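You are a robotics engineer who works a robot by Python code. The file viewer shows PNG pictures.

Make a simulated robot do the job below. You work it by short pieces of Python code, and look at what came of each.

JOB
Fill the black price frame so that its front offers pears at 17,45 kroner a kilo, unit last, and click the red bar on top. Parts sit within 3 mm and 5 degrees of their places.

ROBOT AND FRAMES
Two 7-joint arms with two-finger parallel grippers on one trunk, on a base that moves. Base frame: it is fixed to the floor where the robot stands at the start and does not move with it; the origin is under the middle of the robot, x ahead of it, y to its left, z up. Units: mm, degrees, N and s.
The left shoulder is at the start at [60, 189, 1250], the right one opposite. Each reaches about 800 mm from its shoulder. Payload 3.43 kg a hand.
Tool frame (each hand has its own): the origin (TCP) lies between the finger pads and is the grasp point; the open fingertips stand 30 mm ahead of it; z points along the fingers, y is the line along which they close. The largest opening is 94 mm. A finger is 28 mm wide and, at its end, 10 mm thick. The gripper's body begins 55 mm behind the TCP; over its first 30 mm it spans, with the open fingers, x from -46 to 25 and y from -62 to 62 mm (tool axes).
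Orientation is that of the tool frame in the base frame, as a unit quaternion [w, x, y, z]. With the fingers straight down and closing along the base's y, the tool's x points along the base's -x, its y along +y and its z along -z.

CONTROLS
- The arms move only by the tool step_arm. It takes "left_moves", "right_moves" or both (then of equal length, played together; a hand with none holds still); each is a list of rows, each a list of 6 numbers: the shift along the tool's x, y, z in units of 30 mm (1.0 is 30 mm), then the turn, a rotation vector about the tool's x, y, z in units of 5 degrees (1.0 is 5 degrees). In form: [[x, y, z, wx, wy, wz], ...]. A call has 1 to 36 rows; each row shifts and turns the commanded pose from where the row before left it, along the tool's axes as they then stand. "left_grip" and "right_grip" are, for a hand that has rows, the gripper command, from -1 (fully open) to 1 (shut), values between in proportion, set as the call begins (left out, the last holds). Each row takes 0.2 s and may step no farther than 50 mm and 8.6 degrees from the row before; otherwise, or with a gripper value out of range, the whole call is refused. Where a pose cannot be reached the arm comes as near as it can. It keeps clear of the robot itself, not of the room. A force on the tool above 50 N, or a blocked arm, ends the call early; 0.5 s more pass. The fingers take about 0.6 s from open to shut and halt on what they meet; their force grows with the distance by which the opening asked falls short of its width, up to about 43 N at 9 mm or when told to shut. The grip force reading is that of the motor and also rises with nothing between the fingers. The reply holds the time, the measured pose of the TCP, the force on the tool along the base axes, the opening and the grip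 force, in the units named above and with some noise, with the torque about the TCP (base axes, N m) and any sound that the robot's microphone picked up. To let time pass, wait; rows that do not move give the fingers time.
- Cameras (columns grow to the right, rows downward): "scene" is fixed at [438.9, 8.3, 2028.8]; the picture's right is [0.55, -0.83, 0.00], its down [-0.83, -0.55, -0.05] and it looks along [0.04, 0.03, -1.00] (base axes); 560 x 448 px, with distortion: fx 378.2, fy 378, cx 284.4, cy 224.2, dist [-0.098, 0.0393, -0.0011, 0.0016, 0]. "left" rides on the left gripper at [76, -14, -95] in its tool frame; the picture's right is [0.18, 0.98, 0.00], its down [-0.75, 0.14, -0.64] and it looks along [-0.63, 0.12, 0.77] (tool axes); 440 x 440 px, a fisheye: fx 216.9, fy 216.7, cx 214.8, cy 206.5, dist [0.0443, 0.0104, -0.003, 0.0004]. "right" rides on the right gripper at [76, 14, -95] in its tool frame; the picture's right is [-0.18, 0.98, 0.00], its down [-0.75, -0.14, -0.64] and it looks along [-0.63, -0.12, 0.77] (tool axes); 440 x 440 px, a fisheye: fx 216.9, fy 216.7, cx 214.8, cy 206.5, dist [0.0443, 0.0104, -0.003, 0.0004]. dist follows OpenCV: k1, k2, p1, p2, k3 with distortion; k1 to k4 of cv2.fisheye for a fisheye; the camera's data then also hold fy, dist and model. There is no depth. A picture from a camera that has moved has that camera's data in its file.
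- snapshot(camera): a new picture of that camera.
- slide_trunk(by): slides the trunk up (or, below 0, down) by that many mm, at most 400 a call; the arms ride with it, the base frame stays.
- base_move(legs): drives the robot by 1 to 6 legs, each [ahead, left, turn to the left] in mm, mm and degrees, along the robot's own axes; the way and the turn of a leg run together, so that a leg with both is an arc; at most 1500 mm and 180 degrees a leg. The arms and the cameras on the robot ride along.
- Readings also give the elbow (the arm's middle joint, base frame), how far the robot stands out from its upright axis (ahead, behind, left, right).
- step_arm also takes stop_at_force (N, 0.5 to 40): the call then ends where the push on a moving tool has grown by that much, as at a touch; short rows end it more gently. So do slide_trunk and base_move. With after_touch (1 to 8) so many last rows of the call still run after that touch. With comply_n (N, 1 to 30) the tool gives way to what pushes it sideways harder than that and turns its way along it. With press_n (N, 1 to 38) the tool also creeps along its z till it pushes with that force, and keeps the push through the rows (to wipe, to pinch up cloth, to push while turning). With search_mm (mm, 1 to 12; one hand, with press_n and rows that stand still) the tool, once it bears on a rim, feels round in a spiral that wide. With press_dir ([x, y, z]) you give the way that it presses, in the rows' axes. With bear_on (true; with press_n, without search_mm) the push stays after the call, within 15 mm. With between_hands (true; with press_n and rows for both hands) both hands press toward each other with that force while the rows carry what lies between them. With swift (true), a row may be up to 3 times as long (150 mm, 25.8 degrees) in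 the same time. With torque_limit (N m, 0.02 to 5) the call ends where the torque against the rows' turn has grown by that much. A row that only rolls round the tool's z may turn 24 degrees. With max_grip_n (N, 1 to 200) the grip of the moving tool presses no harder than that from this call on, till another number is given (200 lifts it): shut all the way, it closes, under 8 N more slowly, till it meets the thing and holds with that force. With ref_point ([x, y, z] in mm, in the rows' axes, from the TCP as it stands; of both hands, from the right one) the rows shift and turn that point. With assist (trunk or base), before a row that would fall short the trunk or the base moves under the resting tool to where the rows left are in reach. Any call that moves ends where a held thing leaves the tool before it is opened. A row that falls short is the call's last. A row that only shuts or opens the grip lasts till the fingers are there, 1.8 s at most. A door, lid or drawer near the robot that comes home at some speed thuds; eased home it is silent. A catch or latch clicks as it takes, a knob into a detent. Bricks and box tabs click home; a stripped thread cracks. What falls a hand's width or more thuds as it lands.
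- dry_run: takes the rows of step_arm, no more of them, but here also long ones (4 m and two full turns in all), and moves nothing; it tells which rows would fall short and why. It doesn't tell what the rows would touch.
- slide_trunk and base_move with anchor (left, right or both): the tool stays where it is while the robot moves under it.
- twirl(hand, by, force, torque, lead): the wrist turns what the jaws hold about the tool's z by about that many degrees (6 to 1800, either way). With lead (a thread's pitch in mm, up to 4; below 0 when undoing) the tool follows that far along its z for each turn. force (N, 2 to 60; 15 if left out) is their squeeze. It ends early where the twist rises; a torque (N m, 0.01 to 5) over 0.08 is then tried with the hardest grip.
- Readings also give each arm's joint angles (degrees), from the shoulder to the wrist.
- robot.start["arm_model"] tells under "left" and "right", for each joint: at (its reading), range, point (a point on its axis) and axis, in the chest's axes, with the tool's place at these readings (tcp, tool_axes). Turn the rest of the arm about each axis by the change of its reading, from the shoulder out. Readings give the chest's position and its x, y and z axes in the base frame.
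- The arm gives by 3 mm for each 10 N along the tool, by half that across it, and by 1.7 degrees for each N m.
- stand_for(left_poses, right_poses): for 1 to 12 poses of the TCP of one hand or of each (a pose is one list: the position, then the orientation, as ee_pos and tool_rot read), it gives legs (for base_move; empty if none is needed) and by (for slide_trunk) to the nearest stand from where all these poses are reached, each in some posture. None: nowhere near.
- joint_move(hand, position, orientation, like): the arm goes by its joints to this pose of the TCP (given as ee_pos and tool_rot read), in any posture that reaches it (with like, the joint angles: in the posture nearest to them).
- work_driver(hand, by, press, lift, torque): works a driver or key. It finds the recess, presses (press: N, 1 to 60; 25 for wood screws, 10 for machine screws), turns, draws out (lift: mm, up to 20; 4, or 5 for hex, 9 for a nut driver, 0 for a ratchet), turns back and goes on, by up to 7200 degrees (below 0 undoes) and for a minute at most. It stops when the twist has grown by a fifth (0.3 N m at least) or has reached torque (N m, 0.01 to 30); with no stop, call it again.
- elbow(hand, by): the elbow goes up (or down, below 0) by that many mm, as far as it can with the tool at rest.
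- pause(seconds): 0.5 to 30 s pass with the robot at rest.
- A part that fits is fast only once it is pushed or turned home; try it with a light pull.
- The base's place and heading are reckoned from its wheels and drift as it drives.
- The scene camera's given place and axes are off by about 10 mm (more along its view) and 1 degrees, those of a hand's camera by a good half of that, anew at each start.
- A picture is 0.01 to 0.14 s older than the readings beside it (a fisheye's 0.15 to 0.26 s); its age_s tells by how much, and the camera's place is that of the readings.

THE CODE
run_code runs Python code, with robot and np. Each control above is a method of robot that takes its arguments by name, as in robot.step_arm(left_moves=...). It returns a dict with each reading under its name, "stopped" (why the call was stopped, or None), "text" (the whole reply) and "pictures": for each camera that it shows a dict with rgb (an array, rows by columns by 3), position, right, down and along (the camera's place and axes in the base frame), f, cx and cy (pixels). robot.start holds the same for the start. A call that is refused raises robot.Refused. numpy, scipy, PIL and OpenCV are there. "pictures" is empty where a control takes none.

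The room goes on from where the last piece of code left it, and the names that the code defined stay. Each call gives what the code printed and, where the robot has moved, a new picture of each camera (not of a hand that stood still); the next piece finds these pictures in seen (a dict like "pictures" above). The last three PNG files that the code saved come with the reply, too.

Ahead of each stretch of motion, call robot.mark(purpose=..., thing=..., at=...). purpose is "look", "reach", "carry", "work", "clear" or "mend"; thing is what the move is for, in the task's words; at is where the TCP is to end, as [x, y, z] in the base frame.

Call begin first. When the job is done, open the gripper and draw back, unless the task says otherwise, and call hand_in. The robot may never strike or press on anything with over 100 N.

Request:
begin()

```text
The code runs in /workdir/runs/start0.
clock: 0.0
left_ee_pos: [414.3, 5.5, 1191.2]
left_tool_rot: [-0.001, 0.0, 1.0, 0.0]
left_ft_force: [0.1, -1.1, -0.2]
left_moment: [0.0, 0.02, -0.03]
left_width: 93.9
left_finger_force: 0.1
left_joint angles: [-27.3, 20.9, 4.8, 99.8, 0.0, 54.5, 27.3]
left_elbow: [197.3, 118.9, 1527.9]
right_ee_pos: [326.2, -255.4, 1232.5]
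right_tool_rot: [-0.001, 0.0, 1.0, -0.001]
right_ft_force: [-0.1, -0.1, 0.0]
right_moment: [0.02, 0.04, -0.02]
right_width: 94.0
right_finger_force: 0.1
right_joint angles: [13.9, -3.4, 5.6, 122.8, 0.0, 55.0, -13.9]
right_elbow: [92.8, -194.8, 1564.4]
trunk travel left (down, up): [-822.0, 168.0]
robot x, y, heading: [-1.0, 1.1, 0.2]
stands out: [466.0, 230.0, 276.0, 317.0]
chest position: [1.7, -0.7, 1249.4]
chest axes: [[1.0, 0.0, -0.001], [0.0, 1.0, 0.0006], [0.001, -0.0006, 1.0]]
at 0 s; pictures: scene, right, left
```

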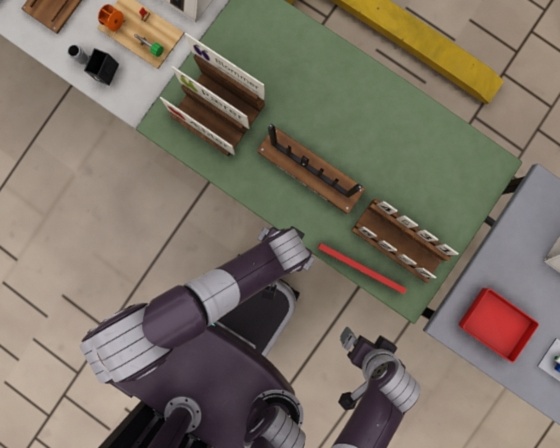

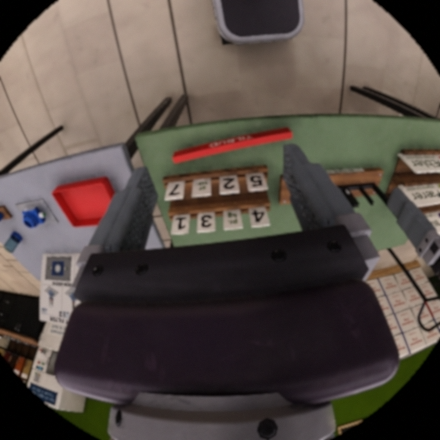

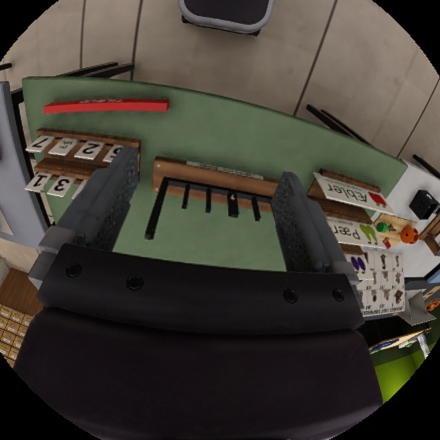

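```python
import cv2, pickle
from PIL import Image
S=robot.start
print(S.keys())
for k,p in S['pictures'].items():
    print(k,{a:b for a,b in p.items() if a!='rgb'})
print(S['arm_model'])
def up(p,box,s,name,rot=False):
    im=Image.fromarray(p['rgb']).crop(box)
    im=im.resize((int(im.width*s),int(im.height*s)),Image.BICUBIC)
    if rot: im=im.rotate(180)
    im.save(name)
up(S['pictures']['scene'],(130,10,480,320),3.5,'a.png')
up(S['pictures']['right'],(140,100,440,260),4.5,'b.png',True)
up(S['pictures']['left'],(10,80,430,270),3.5,'c.png',True)
```

```text
dict_keys(['stopped', 'text', 'clock', 'left_ee_pos', 'left_tool_rot', 'left_ft_force', 'left_moment', 'left_width', 'left_finger_force', 'left_joint angles', 'left_elbow', 'right_ee_pos', 'right_tool_rot', 'right_ft_force', 'right_moment', 'right_width', 'right_finger_force', 'right_joint angles', 'right_elbow', 'trunk travel left (down, up)', 'robot x, y, heading', 'stands out', 'chest position', 'chest axes', 'pictures', 'arm_model'])
scene {'position': array([ 438.9,    8.3, 2028.8]), 'right': array([ 0.5508, -0.8346,  0.    ]), 'down': array([-0.8337, -0.5502, -0.0471]), 'along': array([ 0.0393,  0.026 , -0.9989]), 'f': 378.2, 'cx': 284.4, 'cy': 224.2, 'fy': 378.0, 'dist': array([-0.098 ,  0.0393, -0.0011,  0.0016,  0.    ]), 'model': 'radial', 'age_s': 0.024}
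right {'position': array([ 248.8, -239.5, 1328.6]), 'right': array([1.843e-01, 9.829e-01, 5.000e-04]), 'down': array([ 0.7538, -0.1417,  0.6416]), 'along': array([ 0.6307, -0.1178, -0.767 ]), 'f': 216.9, 'cx': 214.8, 'cy': 206.5, 'fy': 216.7, 'dist': array([ 0.0443,  0.0104, -0.003 ,  0.0004]), 'model': 'fisheye', 'age_s': 0.218}
left {'position': array([ 337.6,   -8.6, 1287. ]), 'right': array([-0.1832,  0.9831,  0.    ]), 'down': array([0.7534, 0.1403, 0.6423]), 'along': array([ 0.6315,  0.1177, -0.7665]), 'f': 216.9, 'cx': 214.8, 'cy': 206.5, 'fy': 216.7, 'dist': array([ 0.0443,  0.0104, -0.003 ,  0.0004]), 'model': 'fisheye', 'age_s': 0.218}
{'left': {'at': [-27.32, 20.92, 4.78, 99.81, 0.0, 54.49, 27.32], 'range': [[-129.0, 129.0], [-18.0, 155.0], [-26.0, 95.0], [2.0, 147.0], [-164.0, 164.0], [-115.0, 55.0], [-172.0, 172.0]], 'point': [[58.8, 189.6, -99.7], [58.7, 189.6, 0.3], [108.9, 163.7, 148.7], [197.7, 117.8, 276.9], [278.2, 76.2, 254.9], [411.4, 7.4, 148.3], [411.4, 7.4, 78.3]], 'axis': [[-0.001, 0.0006, 1.0], [0.459, 0.8884, -0.0001], [0.459, 0.8884, -0.0001], [0.459, 0.8884, -0.0001], [-0.7238, 0.374, 0.5798], [0.459, 0.8884, -0.0001], [-0.001, 0.0006, 1.0]], 'slides': [False, False, False, False, False, False, False], 'tcp': [411.6, 7.3, -56.7], 'tool_axes': [[-1.0, 0.0, -0.001], [0.0, 1.0, -0.0006], [0.001, -0.0006, -1.0]]}, 'right': {'at': [13.93, -3.42, 5.64, 122.77, -0.01, 55.0, -13.93], 'range': [[-129.0, 129.0], [-18.0, 155.0], [-26.0, 95.0], [2.0, 147.0], [-164.0, 164.0], [-115.0, 55.0], [-172.0, 172.0]], 'point': [[58.8, -188.1, -99.4], [58.7, -188.0, 0.6], [49.4, -185.7, 159.0], [88.8, -195.4, 316.4], [177.0, -217.3, 295.3], [323.3, -253.6, 190.0], [323.4, -253.7, 120.0]], 'axis': [[0.001, -0.0006, -1.0], [0.2408, 0.9706, -0.0004], [0.2408, 0.9706,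 -0.0004], [0.2408, 0.9706, -0.0004], [0.7957, -0.1976, -0.5726], [0.2407, 0.9706, -0.0004], [0.001, -0.0007, -1.0]], 'slides': [False, False, False, False, False, False, False], 'tcp': [323.5, -253.8, -15.0], 'tool_axes': [[-1.0, 0.0, -0.001], [0.0, 1.0, -0.0007], [0.001, -0.0007, -1.0]]}}
at 0 s; pictures: a.png, b.png, c.png
```

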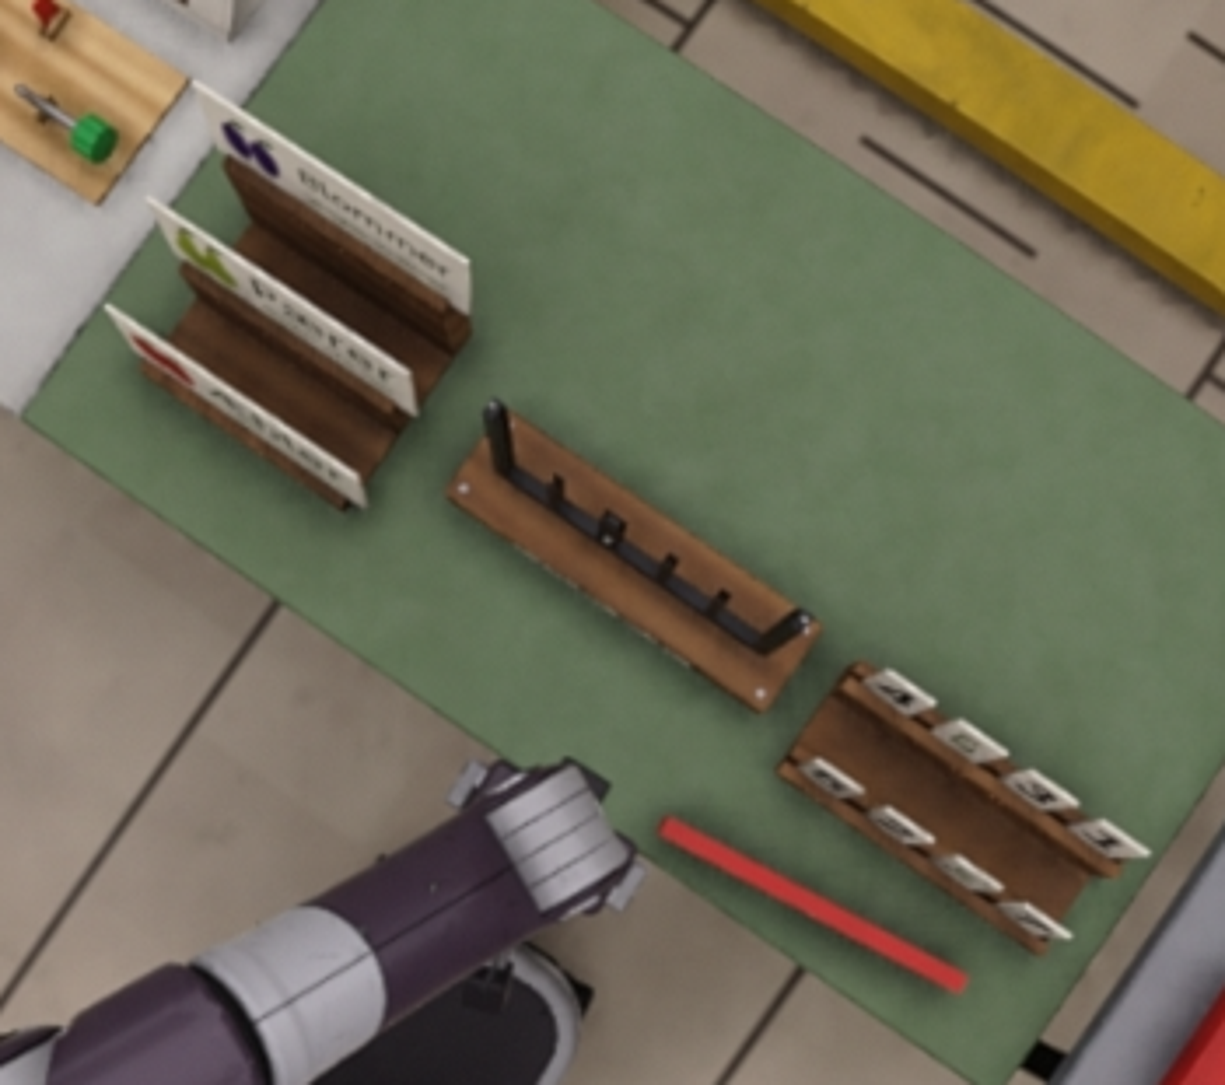

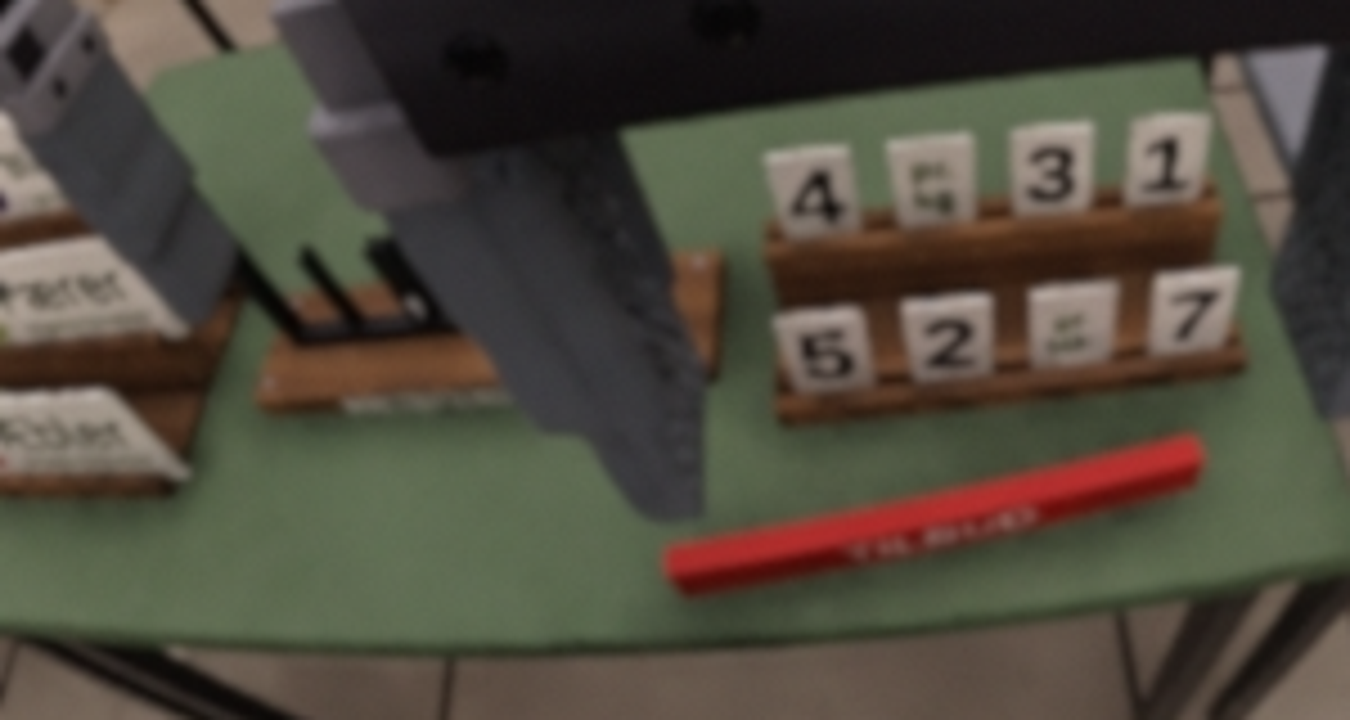

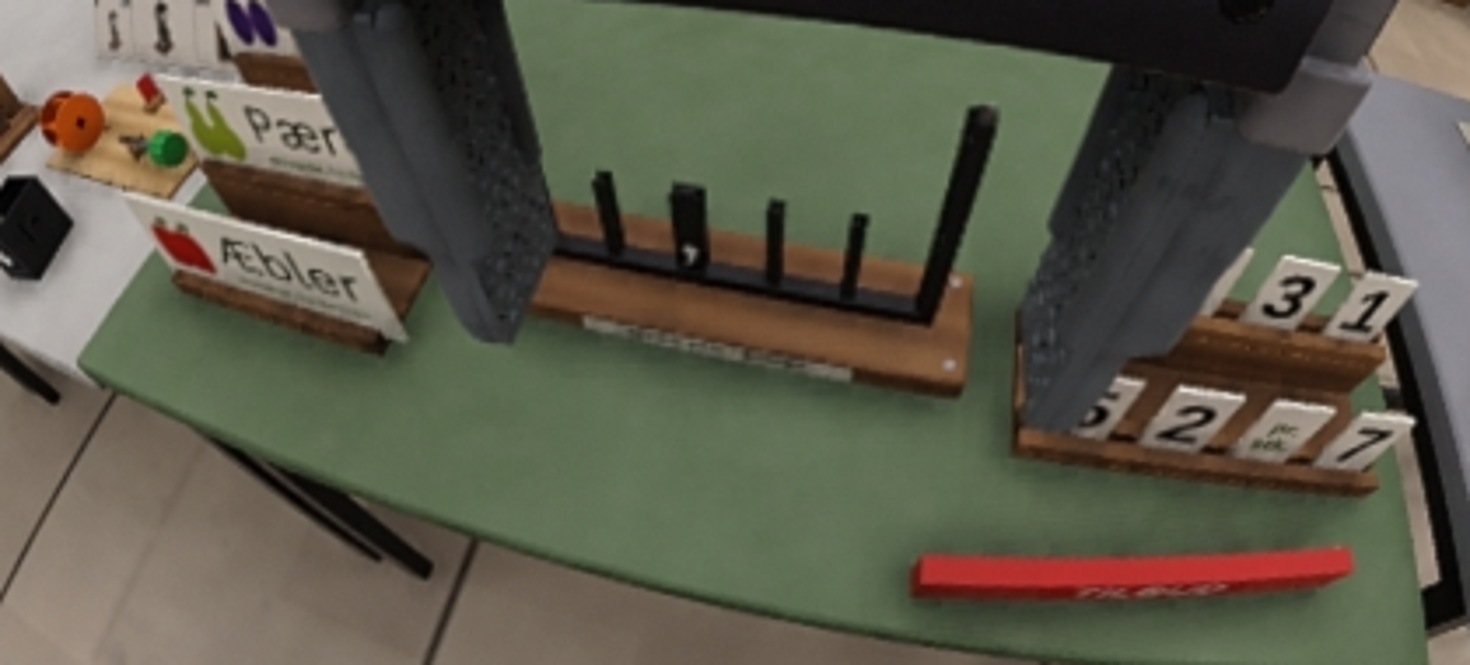

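```python
from scipy.spatial.transform import Rotation as Rot
from scipy.optimize import least_squares
from PIL import ImageDraw
np.set_printoptions(precision=2,suppress=True,linewidth=150)
def K(p): return np.array([[p['f'],0,p['cx']],[0,p['fy'],p['cy']],[0,0,1.]])
def Rc(p):
    M=np.array([p['right'],p['down'],p['along']]).T
    u,s,v=np.linalg.svd(M); return u@v
def ray(p,uv):
    a=np.array(uv,float).reshape(-1,1,2)
    if p['model']=='fisheye':
        x=(a[:,0,0]-p['cx'])/p['f']; y=(a[:,0,1]-p['cy'])/p['fy']
        td=np.hypot(x,y); th=td.copy(); k=p['dist']
        for i in range(20):
            th=td/(1+k[0]*th**2+k[1]*th**4+k[2]*th**6+k[3]*th**8)
        d=np.c_[np.sin(th)*x/td,np.sin(th)*y/td,np.cos(th)]
    else:
        n=cv2.undistortPoints(a,K(p),np.array(p['dist']))[:,0]
        d=np.c_[n,np.ones(len(n))]; d/=np.linalg.norm(d,axis=1)[:,None]
    return (d@Rc(p).T).squeeze()
def proj(p,X):
    X=np.array(X,float); sh=X.shape[:-1]
    c=(X.reshape(-1,3)-p['position'])@Rc(p)
    k=p['dist']
    if p['model']=='fisheye':
        r=np.hypot(c[:,0],c[:,1])+1e-12; th=np.arctan2(r,c[:,2])
        td=th*(1+k[0]*th**2+k[1]*th**4+k[2]*th**6+k[3]*th**8)
        x=td*c[:,0]/r; y=td*c[:,1]/r
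    else:
        a=c[:,0]/c[:,2]; b=c[:,1]/c[:,2]; r2=a*a+b*b
        g=1+k[0]*r2+k[1]*r2**2+k[4]*r2**3
        x=a*g+2*k[2]*a*b+k[3]*(r2+2*a*a); y=b*g+k[2]*(r2+2*b*b)+2*k[3]*a*b
    return np.c_[x*p['f']+p['cx'],y*p['fy']+p['cy']].reshape(sh+(2,))
def tri(*obs):
    A=np.zeros((3,3)); b=np.zeros(3)
    for p,uv in obs:
        d=ray(p,uv); M=np.eye(3)-np.outer(d,d); A+=M; b+=M@p['position']
    X=np.linalg.solve(A,b)
    return X,[np.round(proj(p,X)-uv,1) for p,uv in obs]
def onplane(p,uv,val,ax=2):
    d=ray(p,uv); t=(val-p['position'][ax])/d[...,ax]
    return p['position']+d*np.array(t)[...,None]
P0=S['pictures']; sc,r0,l0=P0['scene'],P0['right'],P0['left']
A=lambda x,y:(sc,np.array([130+x/3.5-.5,10+y/3.5-.5]))
B=lambda x,y:(r0,np.array([440-x/4.5-.5,260-y/4.5-.5]))
C=lambda x,y:(l0,np.array([430-x/3.5-.5,270-y/3.5-.5]))
print('screw FR',tri(A(760,693),C(949,364)))
print('screw BR',tri(A(808,628),C(955,283),B(699,262)))
print('screw FL',tri(A(463,488),B(268,383)))
print('post R top',tri(A(803,617),C(985,113)))
print('bar L top',tri(A(664,825),C(920,568),B(668,560)))
print('bar R top',tri(A(965,986),C(1350,556),B(1202,447)))
print('7 TR',tri(A(1070,936),C(1416,418),B(1240,268)))
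print('1 TR',tri(A(1150,853),C(1418,281),B(1210,116)))
print('3 TR',tri(A(1080,803),C(1340,266),B(1094,122)))
print('2 TR',tri(A(935,840),C(1245,393),B(992,294)))
print('Aebler TR',tri(A(360,478),C(360,251),B(110,390)))
print('Aebler TL',tri(A(107,307),C(127,194)))
print('Paerer TL',tri(A(150,200),C(160,77)))
print('table FL',tri(A(22,412),C(80,358)))
```

```text
screw FR (array([ 649.36, -105.9 ,  767.42]), [array([0.8, 0.8]), array([1.3, 0.4])])
screw BR (array([ 717.39, -102.59,  787.71]), [array([-1.6,  1.2]), array([1.9, 1.3]), array([-2.3,  1.2])])
screw FL (array([648.71, 241.83, 804.16]), [array([-1.5,  0.5]), array([-1. ,  1.1])])
post R top (array([679.85, -80.37, 999.79]), [array([0.8, 0.7]), array([1.3, 0.3])])
bar L top (array([480.41, -87.95, 805.43]), [array([-2.9,  2.5]), array([1.4, 3.9]), array([-2.8,  1.5])])
bar R top (array([ 506.3 , -411.42,  803.39]), [array([-1.7,  4.3]), array([4.3, 2.2]), array([-1.7,  3.5])])
7 TR (array([ 592.66, -451.2 ,  862.22]), [array([-0.4,  4.8]), array([4.8, 1.6]), array([-0.7,  3. ])])
1 TR (array([ 687.83, -456.36,  903.52]), [array([0.1, 4.3]), array([4.7, 0.6]), array([-0.7,  2.9])])
3 TR (array([ 692.04, -379.65,  903.39]), [array([0. , 3.6]), array([4.3, 1. ]), array([-1.1,  2.2])])
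2 TR (array([ 601.58, -298.93,  859.27]), [array([-0.9,  3.1]), array([4.1, 1.5]), array([-1.9,  2.5])])
Aebler TR (array([588.41, 308.69, 894.41]), [array([-3.1,  0.6]), array([-4. ,  1.2]), array([0.5, 0.2])])
Aebler TL (array([593.51, 580.62, 899.63]), [array([-2. ,  1.1]), array([-1.9,  1.3])])
Paerer TL (array([683.63, 577.21, 953.62]), [array([-2. ,  0.8]), array([-1.8,  1. ])])
table FL (array([475.05, 643.55, 794.77]), [array([-2.3,  1.8]), array([-2.1,  2. ])])
at 0 s; pictures: none, as the robot has not moved
```

```python
def snap(cam,n=6):
    acc=[]
    for i in range(n):
        r=robot.snapshot(camera=cam); p=r['pictures'][cam]; acc.append(p['rgb'].astype(float))
    q=dict(p); q['rgb']=np.clip(np.mean(acc,0)+.5,0,255).astype(np.uint8); q['r']={k:v for k,v in r.items() if k!='pictures'}
    return q
sc=snap('scene',8); l0=snap('left',8); r0=snap('right',8)
print(l0['r'], l0['position'], r0['position'])
def up(p,box,s,name,rot=False,gam=1.0):
    a=(255*(p['rgb']/255.)**gam).astype(np.uint8)
    im=Image.fromarray(a).crop(box)
    im=im.resize((int(im.width*s),int(im.height*s)),Image.LANCZOS)
    if rot: im=im.rotate(180)
    im.save(name)
up(l0,(135,145,295,250),9,'a.png',True,0.6)
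up(sc,(250,115,370,220),10,'b.png',False,0.6)
up(sc,(310,190,470,305),9,'c.png',False,0.7)
```

```text
{'stopped': None, 'text': 'taken', 'taken': ''} [ 337.6   -8.6 1287. ] [ 248.8 -239.5 1328.6]
at 0 s; pictures: a.png, b.png, c.png
```

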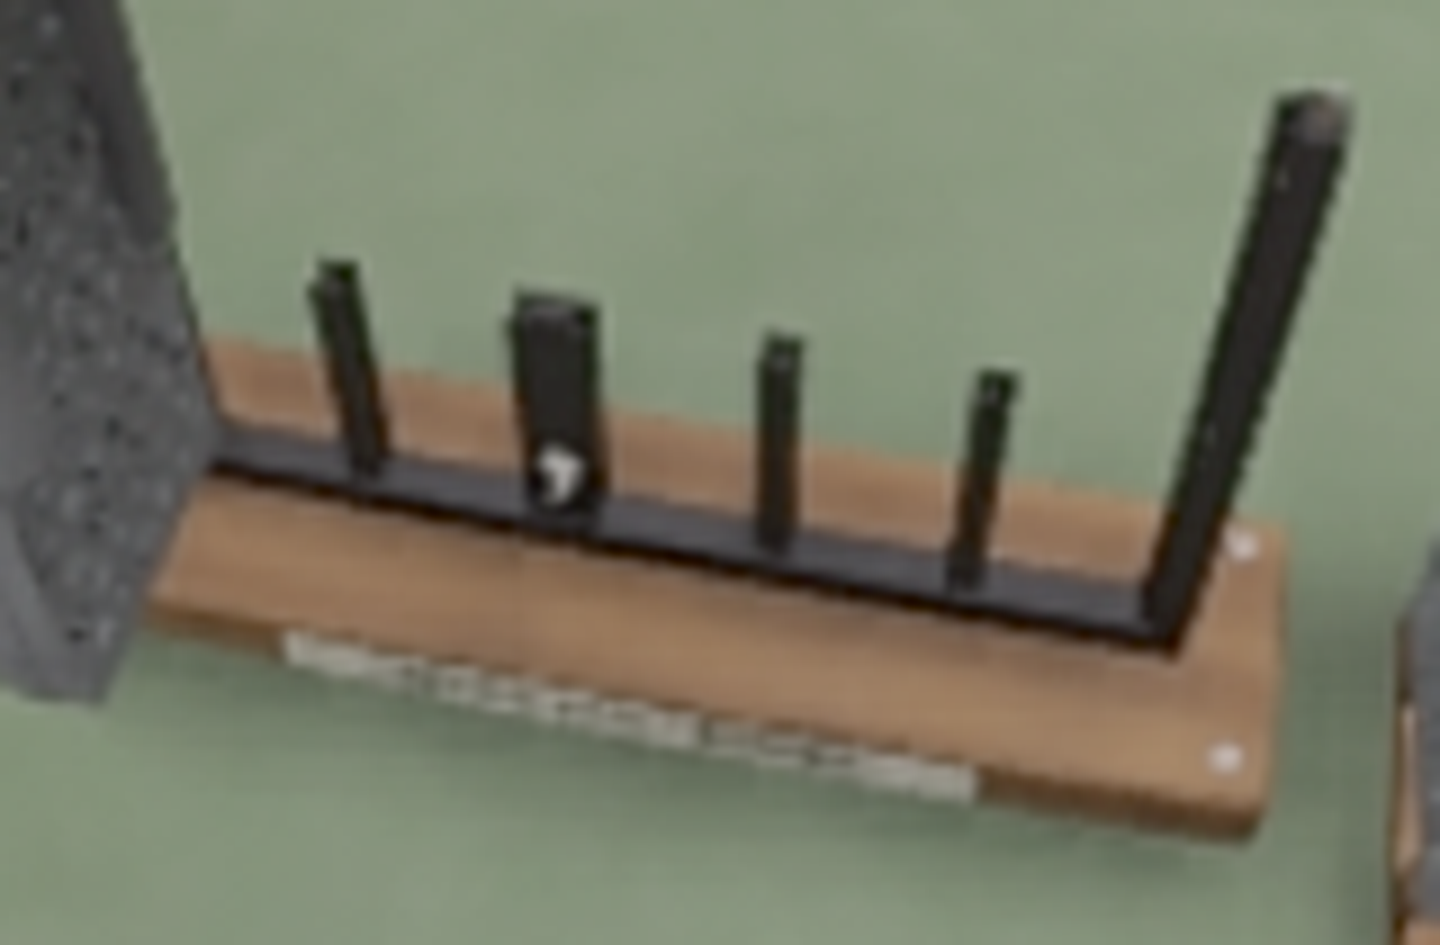

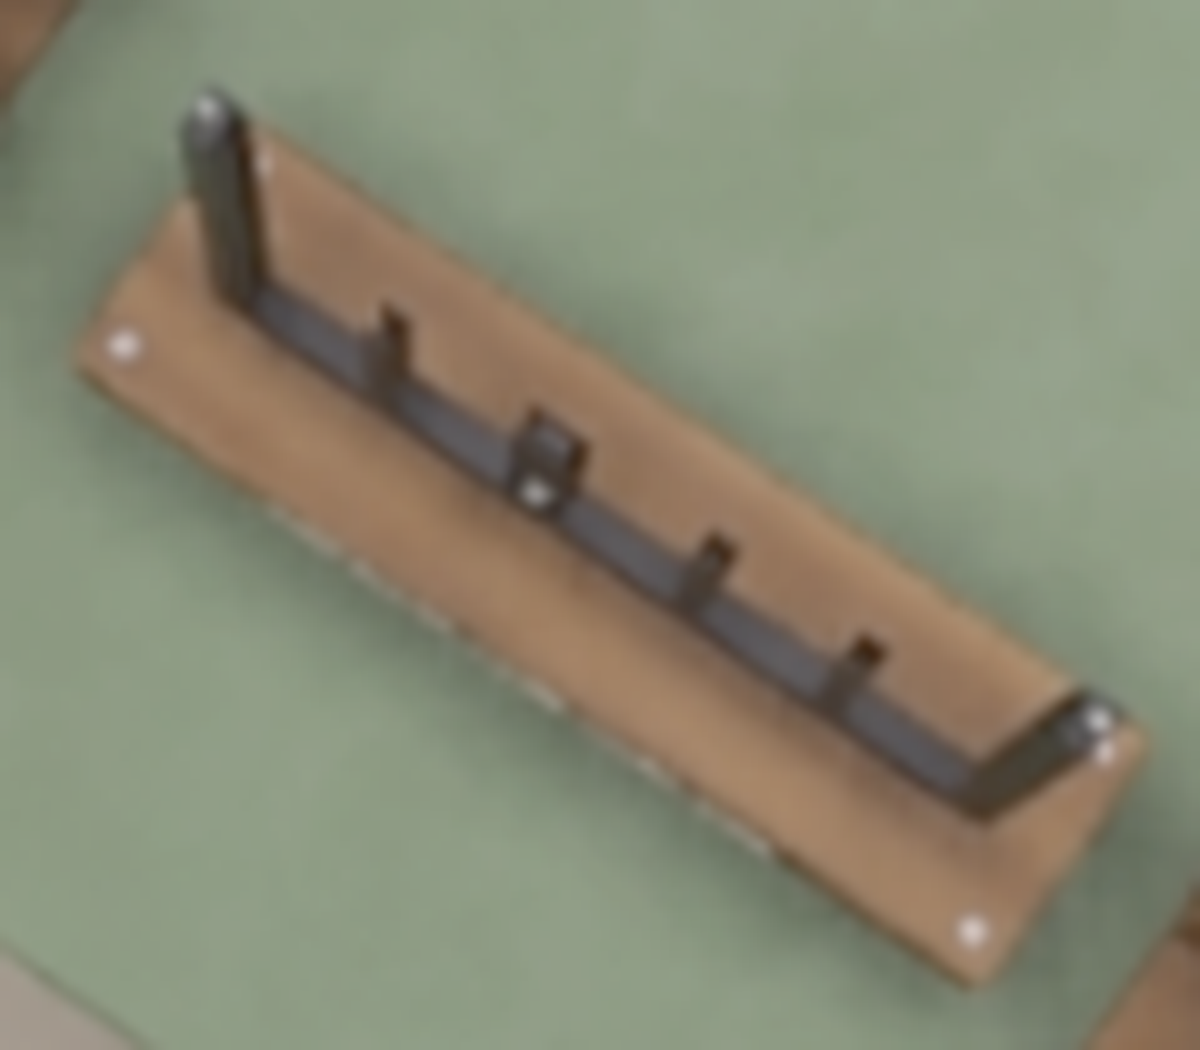

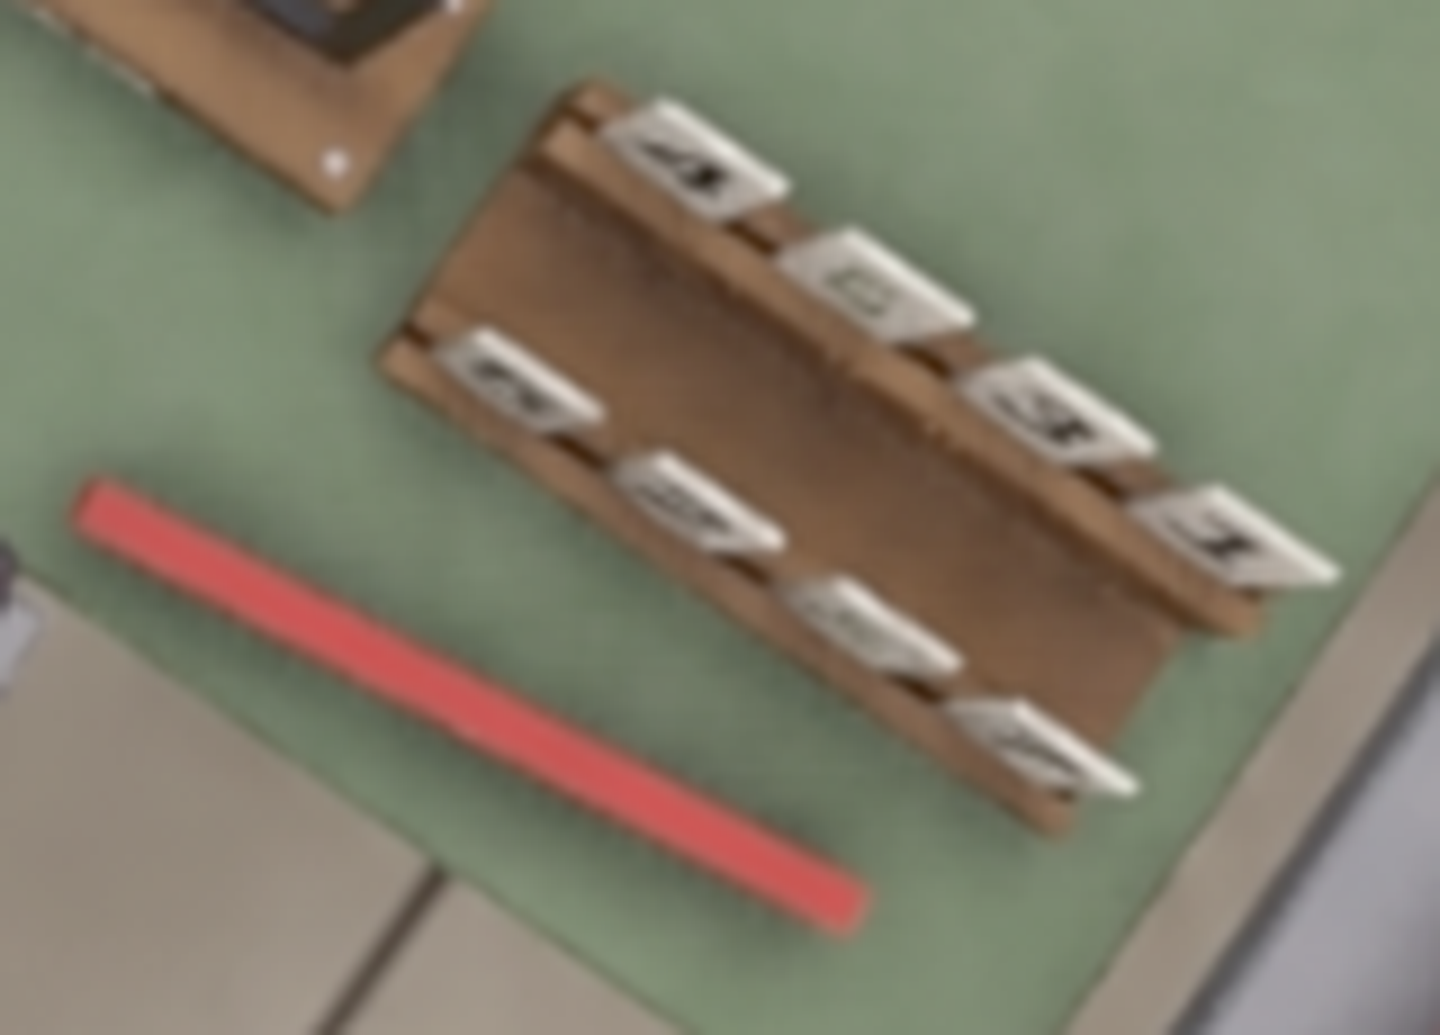

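```python
up(l0,(15,85,175,205),9,'a.png',True,0.8)
up(r0,(150,120,310,245),9,'b.png',True,0.8)
up(l0,(295,155,415,275),9,'c.png',True,0.8)
```

```text
at 0 s; pictures: a.png, b.png, c.png
```

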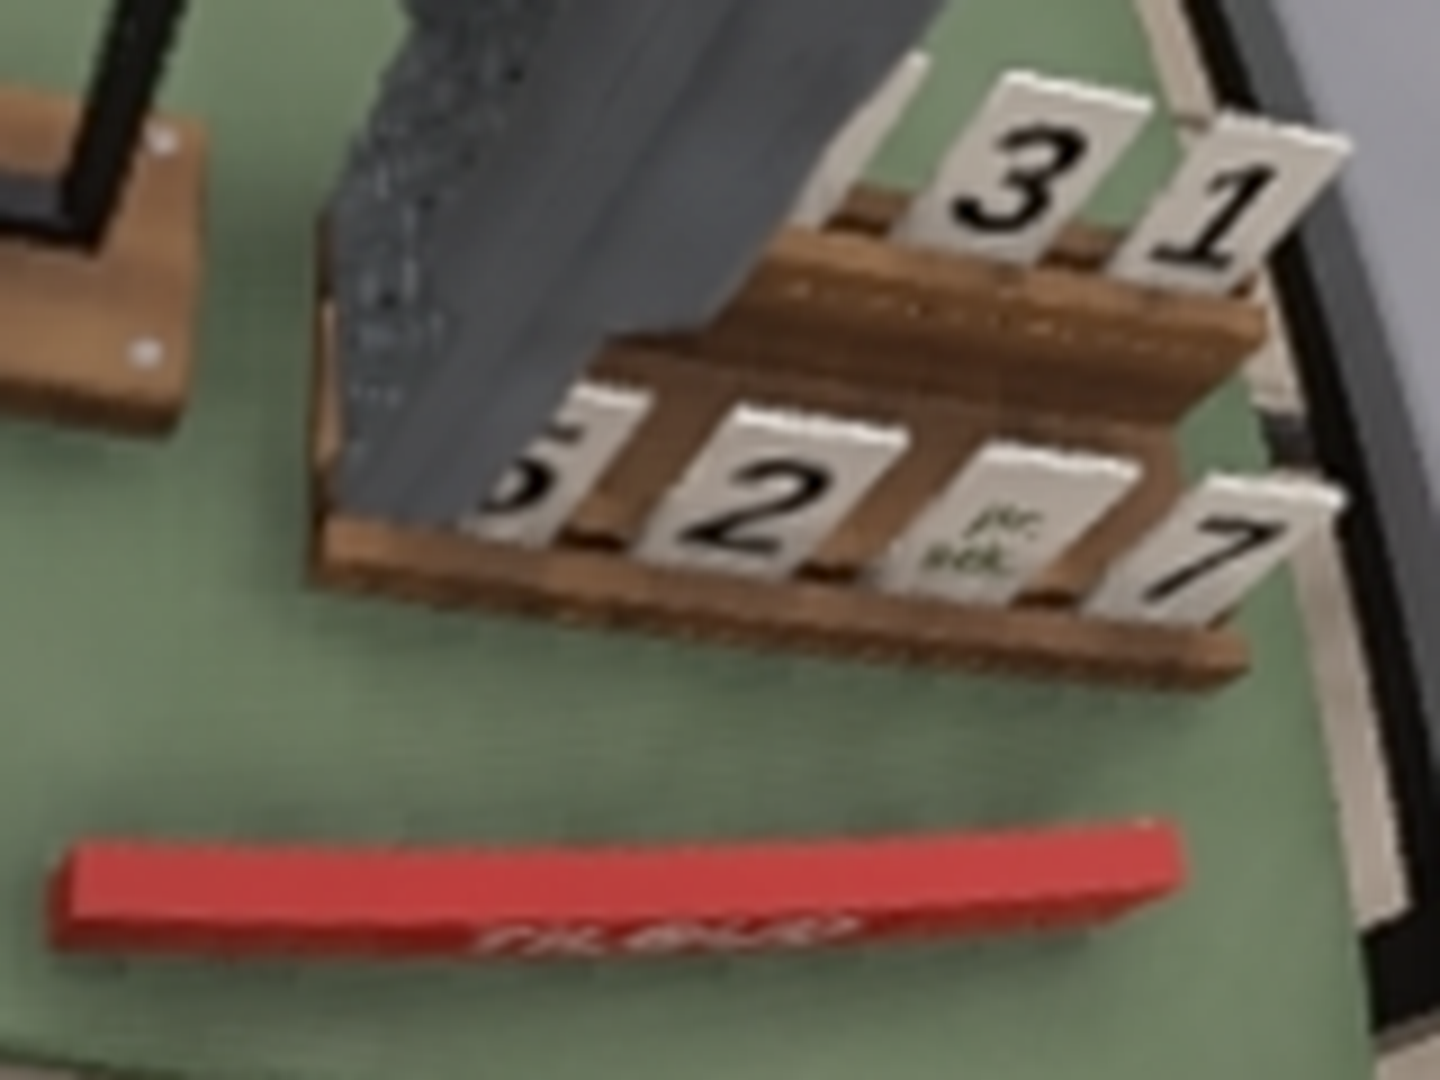

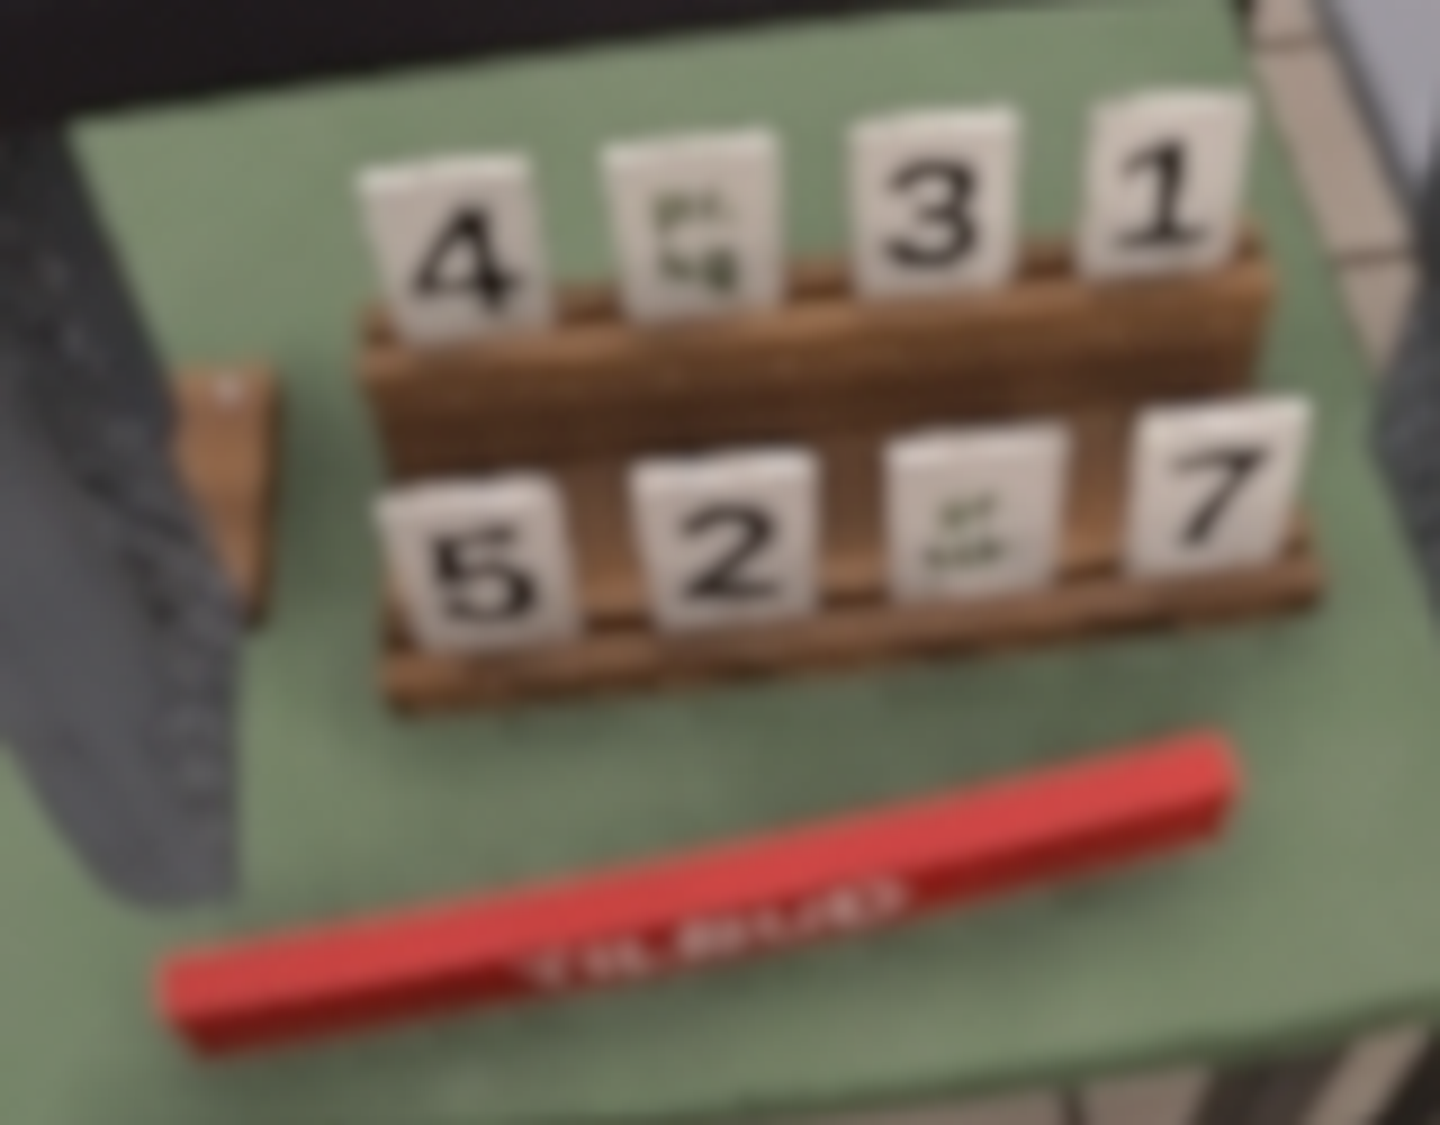

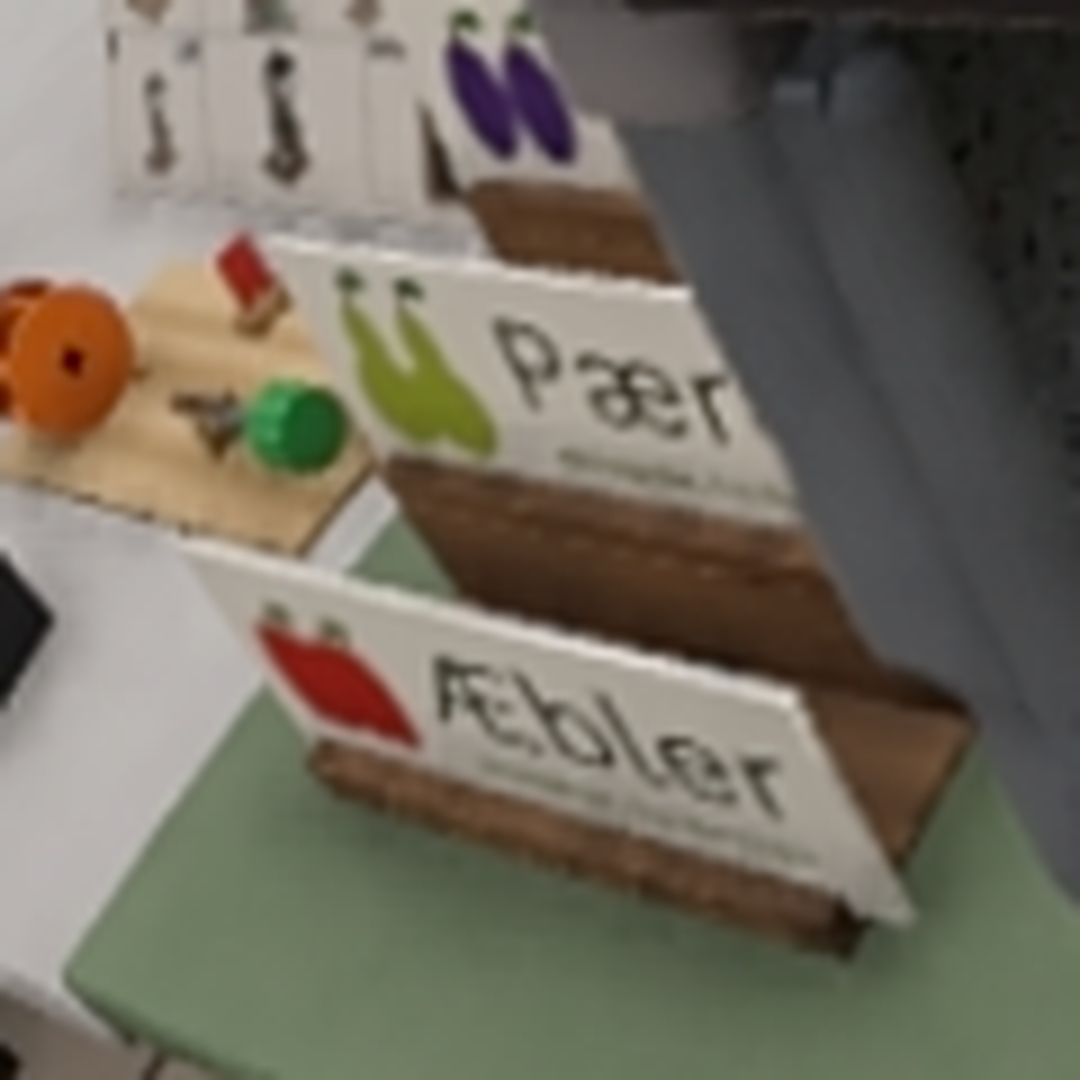

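```python
up(sc,(150,25,280,165),8,'a.png',False,0.8)
up(r0,(270,130,440,250),8,'b.png',True,0.8)
up(sc,(60,200,460,448),3,'c.png',False,0.7)
```

```text
at 0 s; pictures: a.png, b.png, c.png
```

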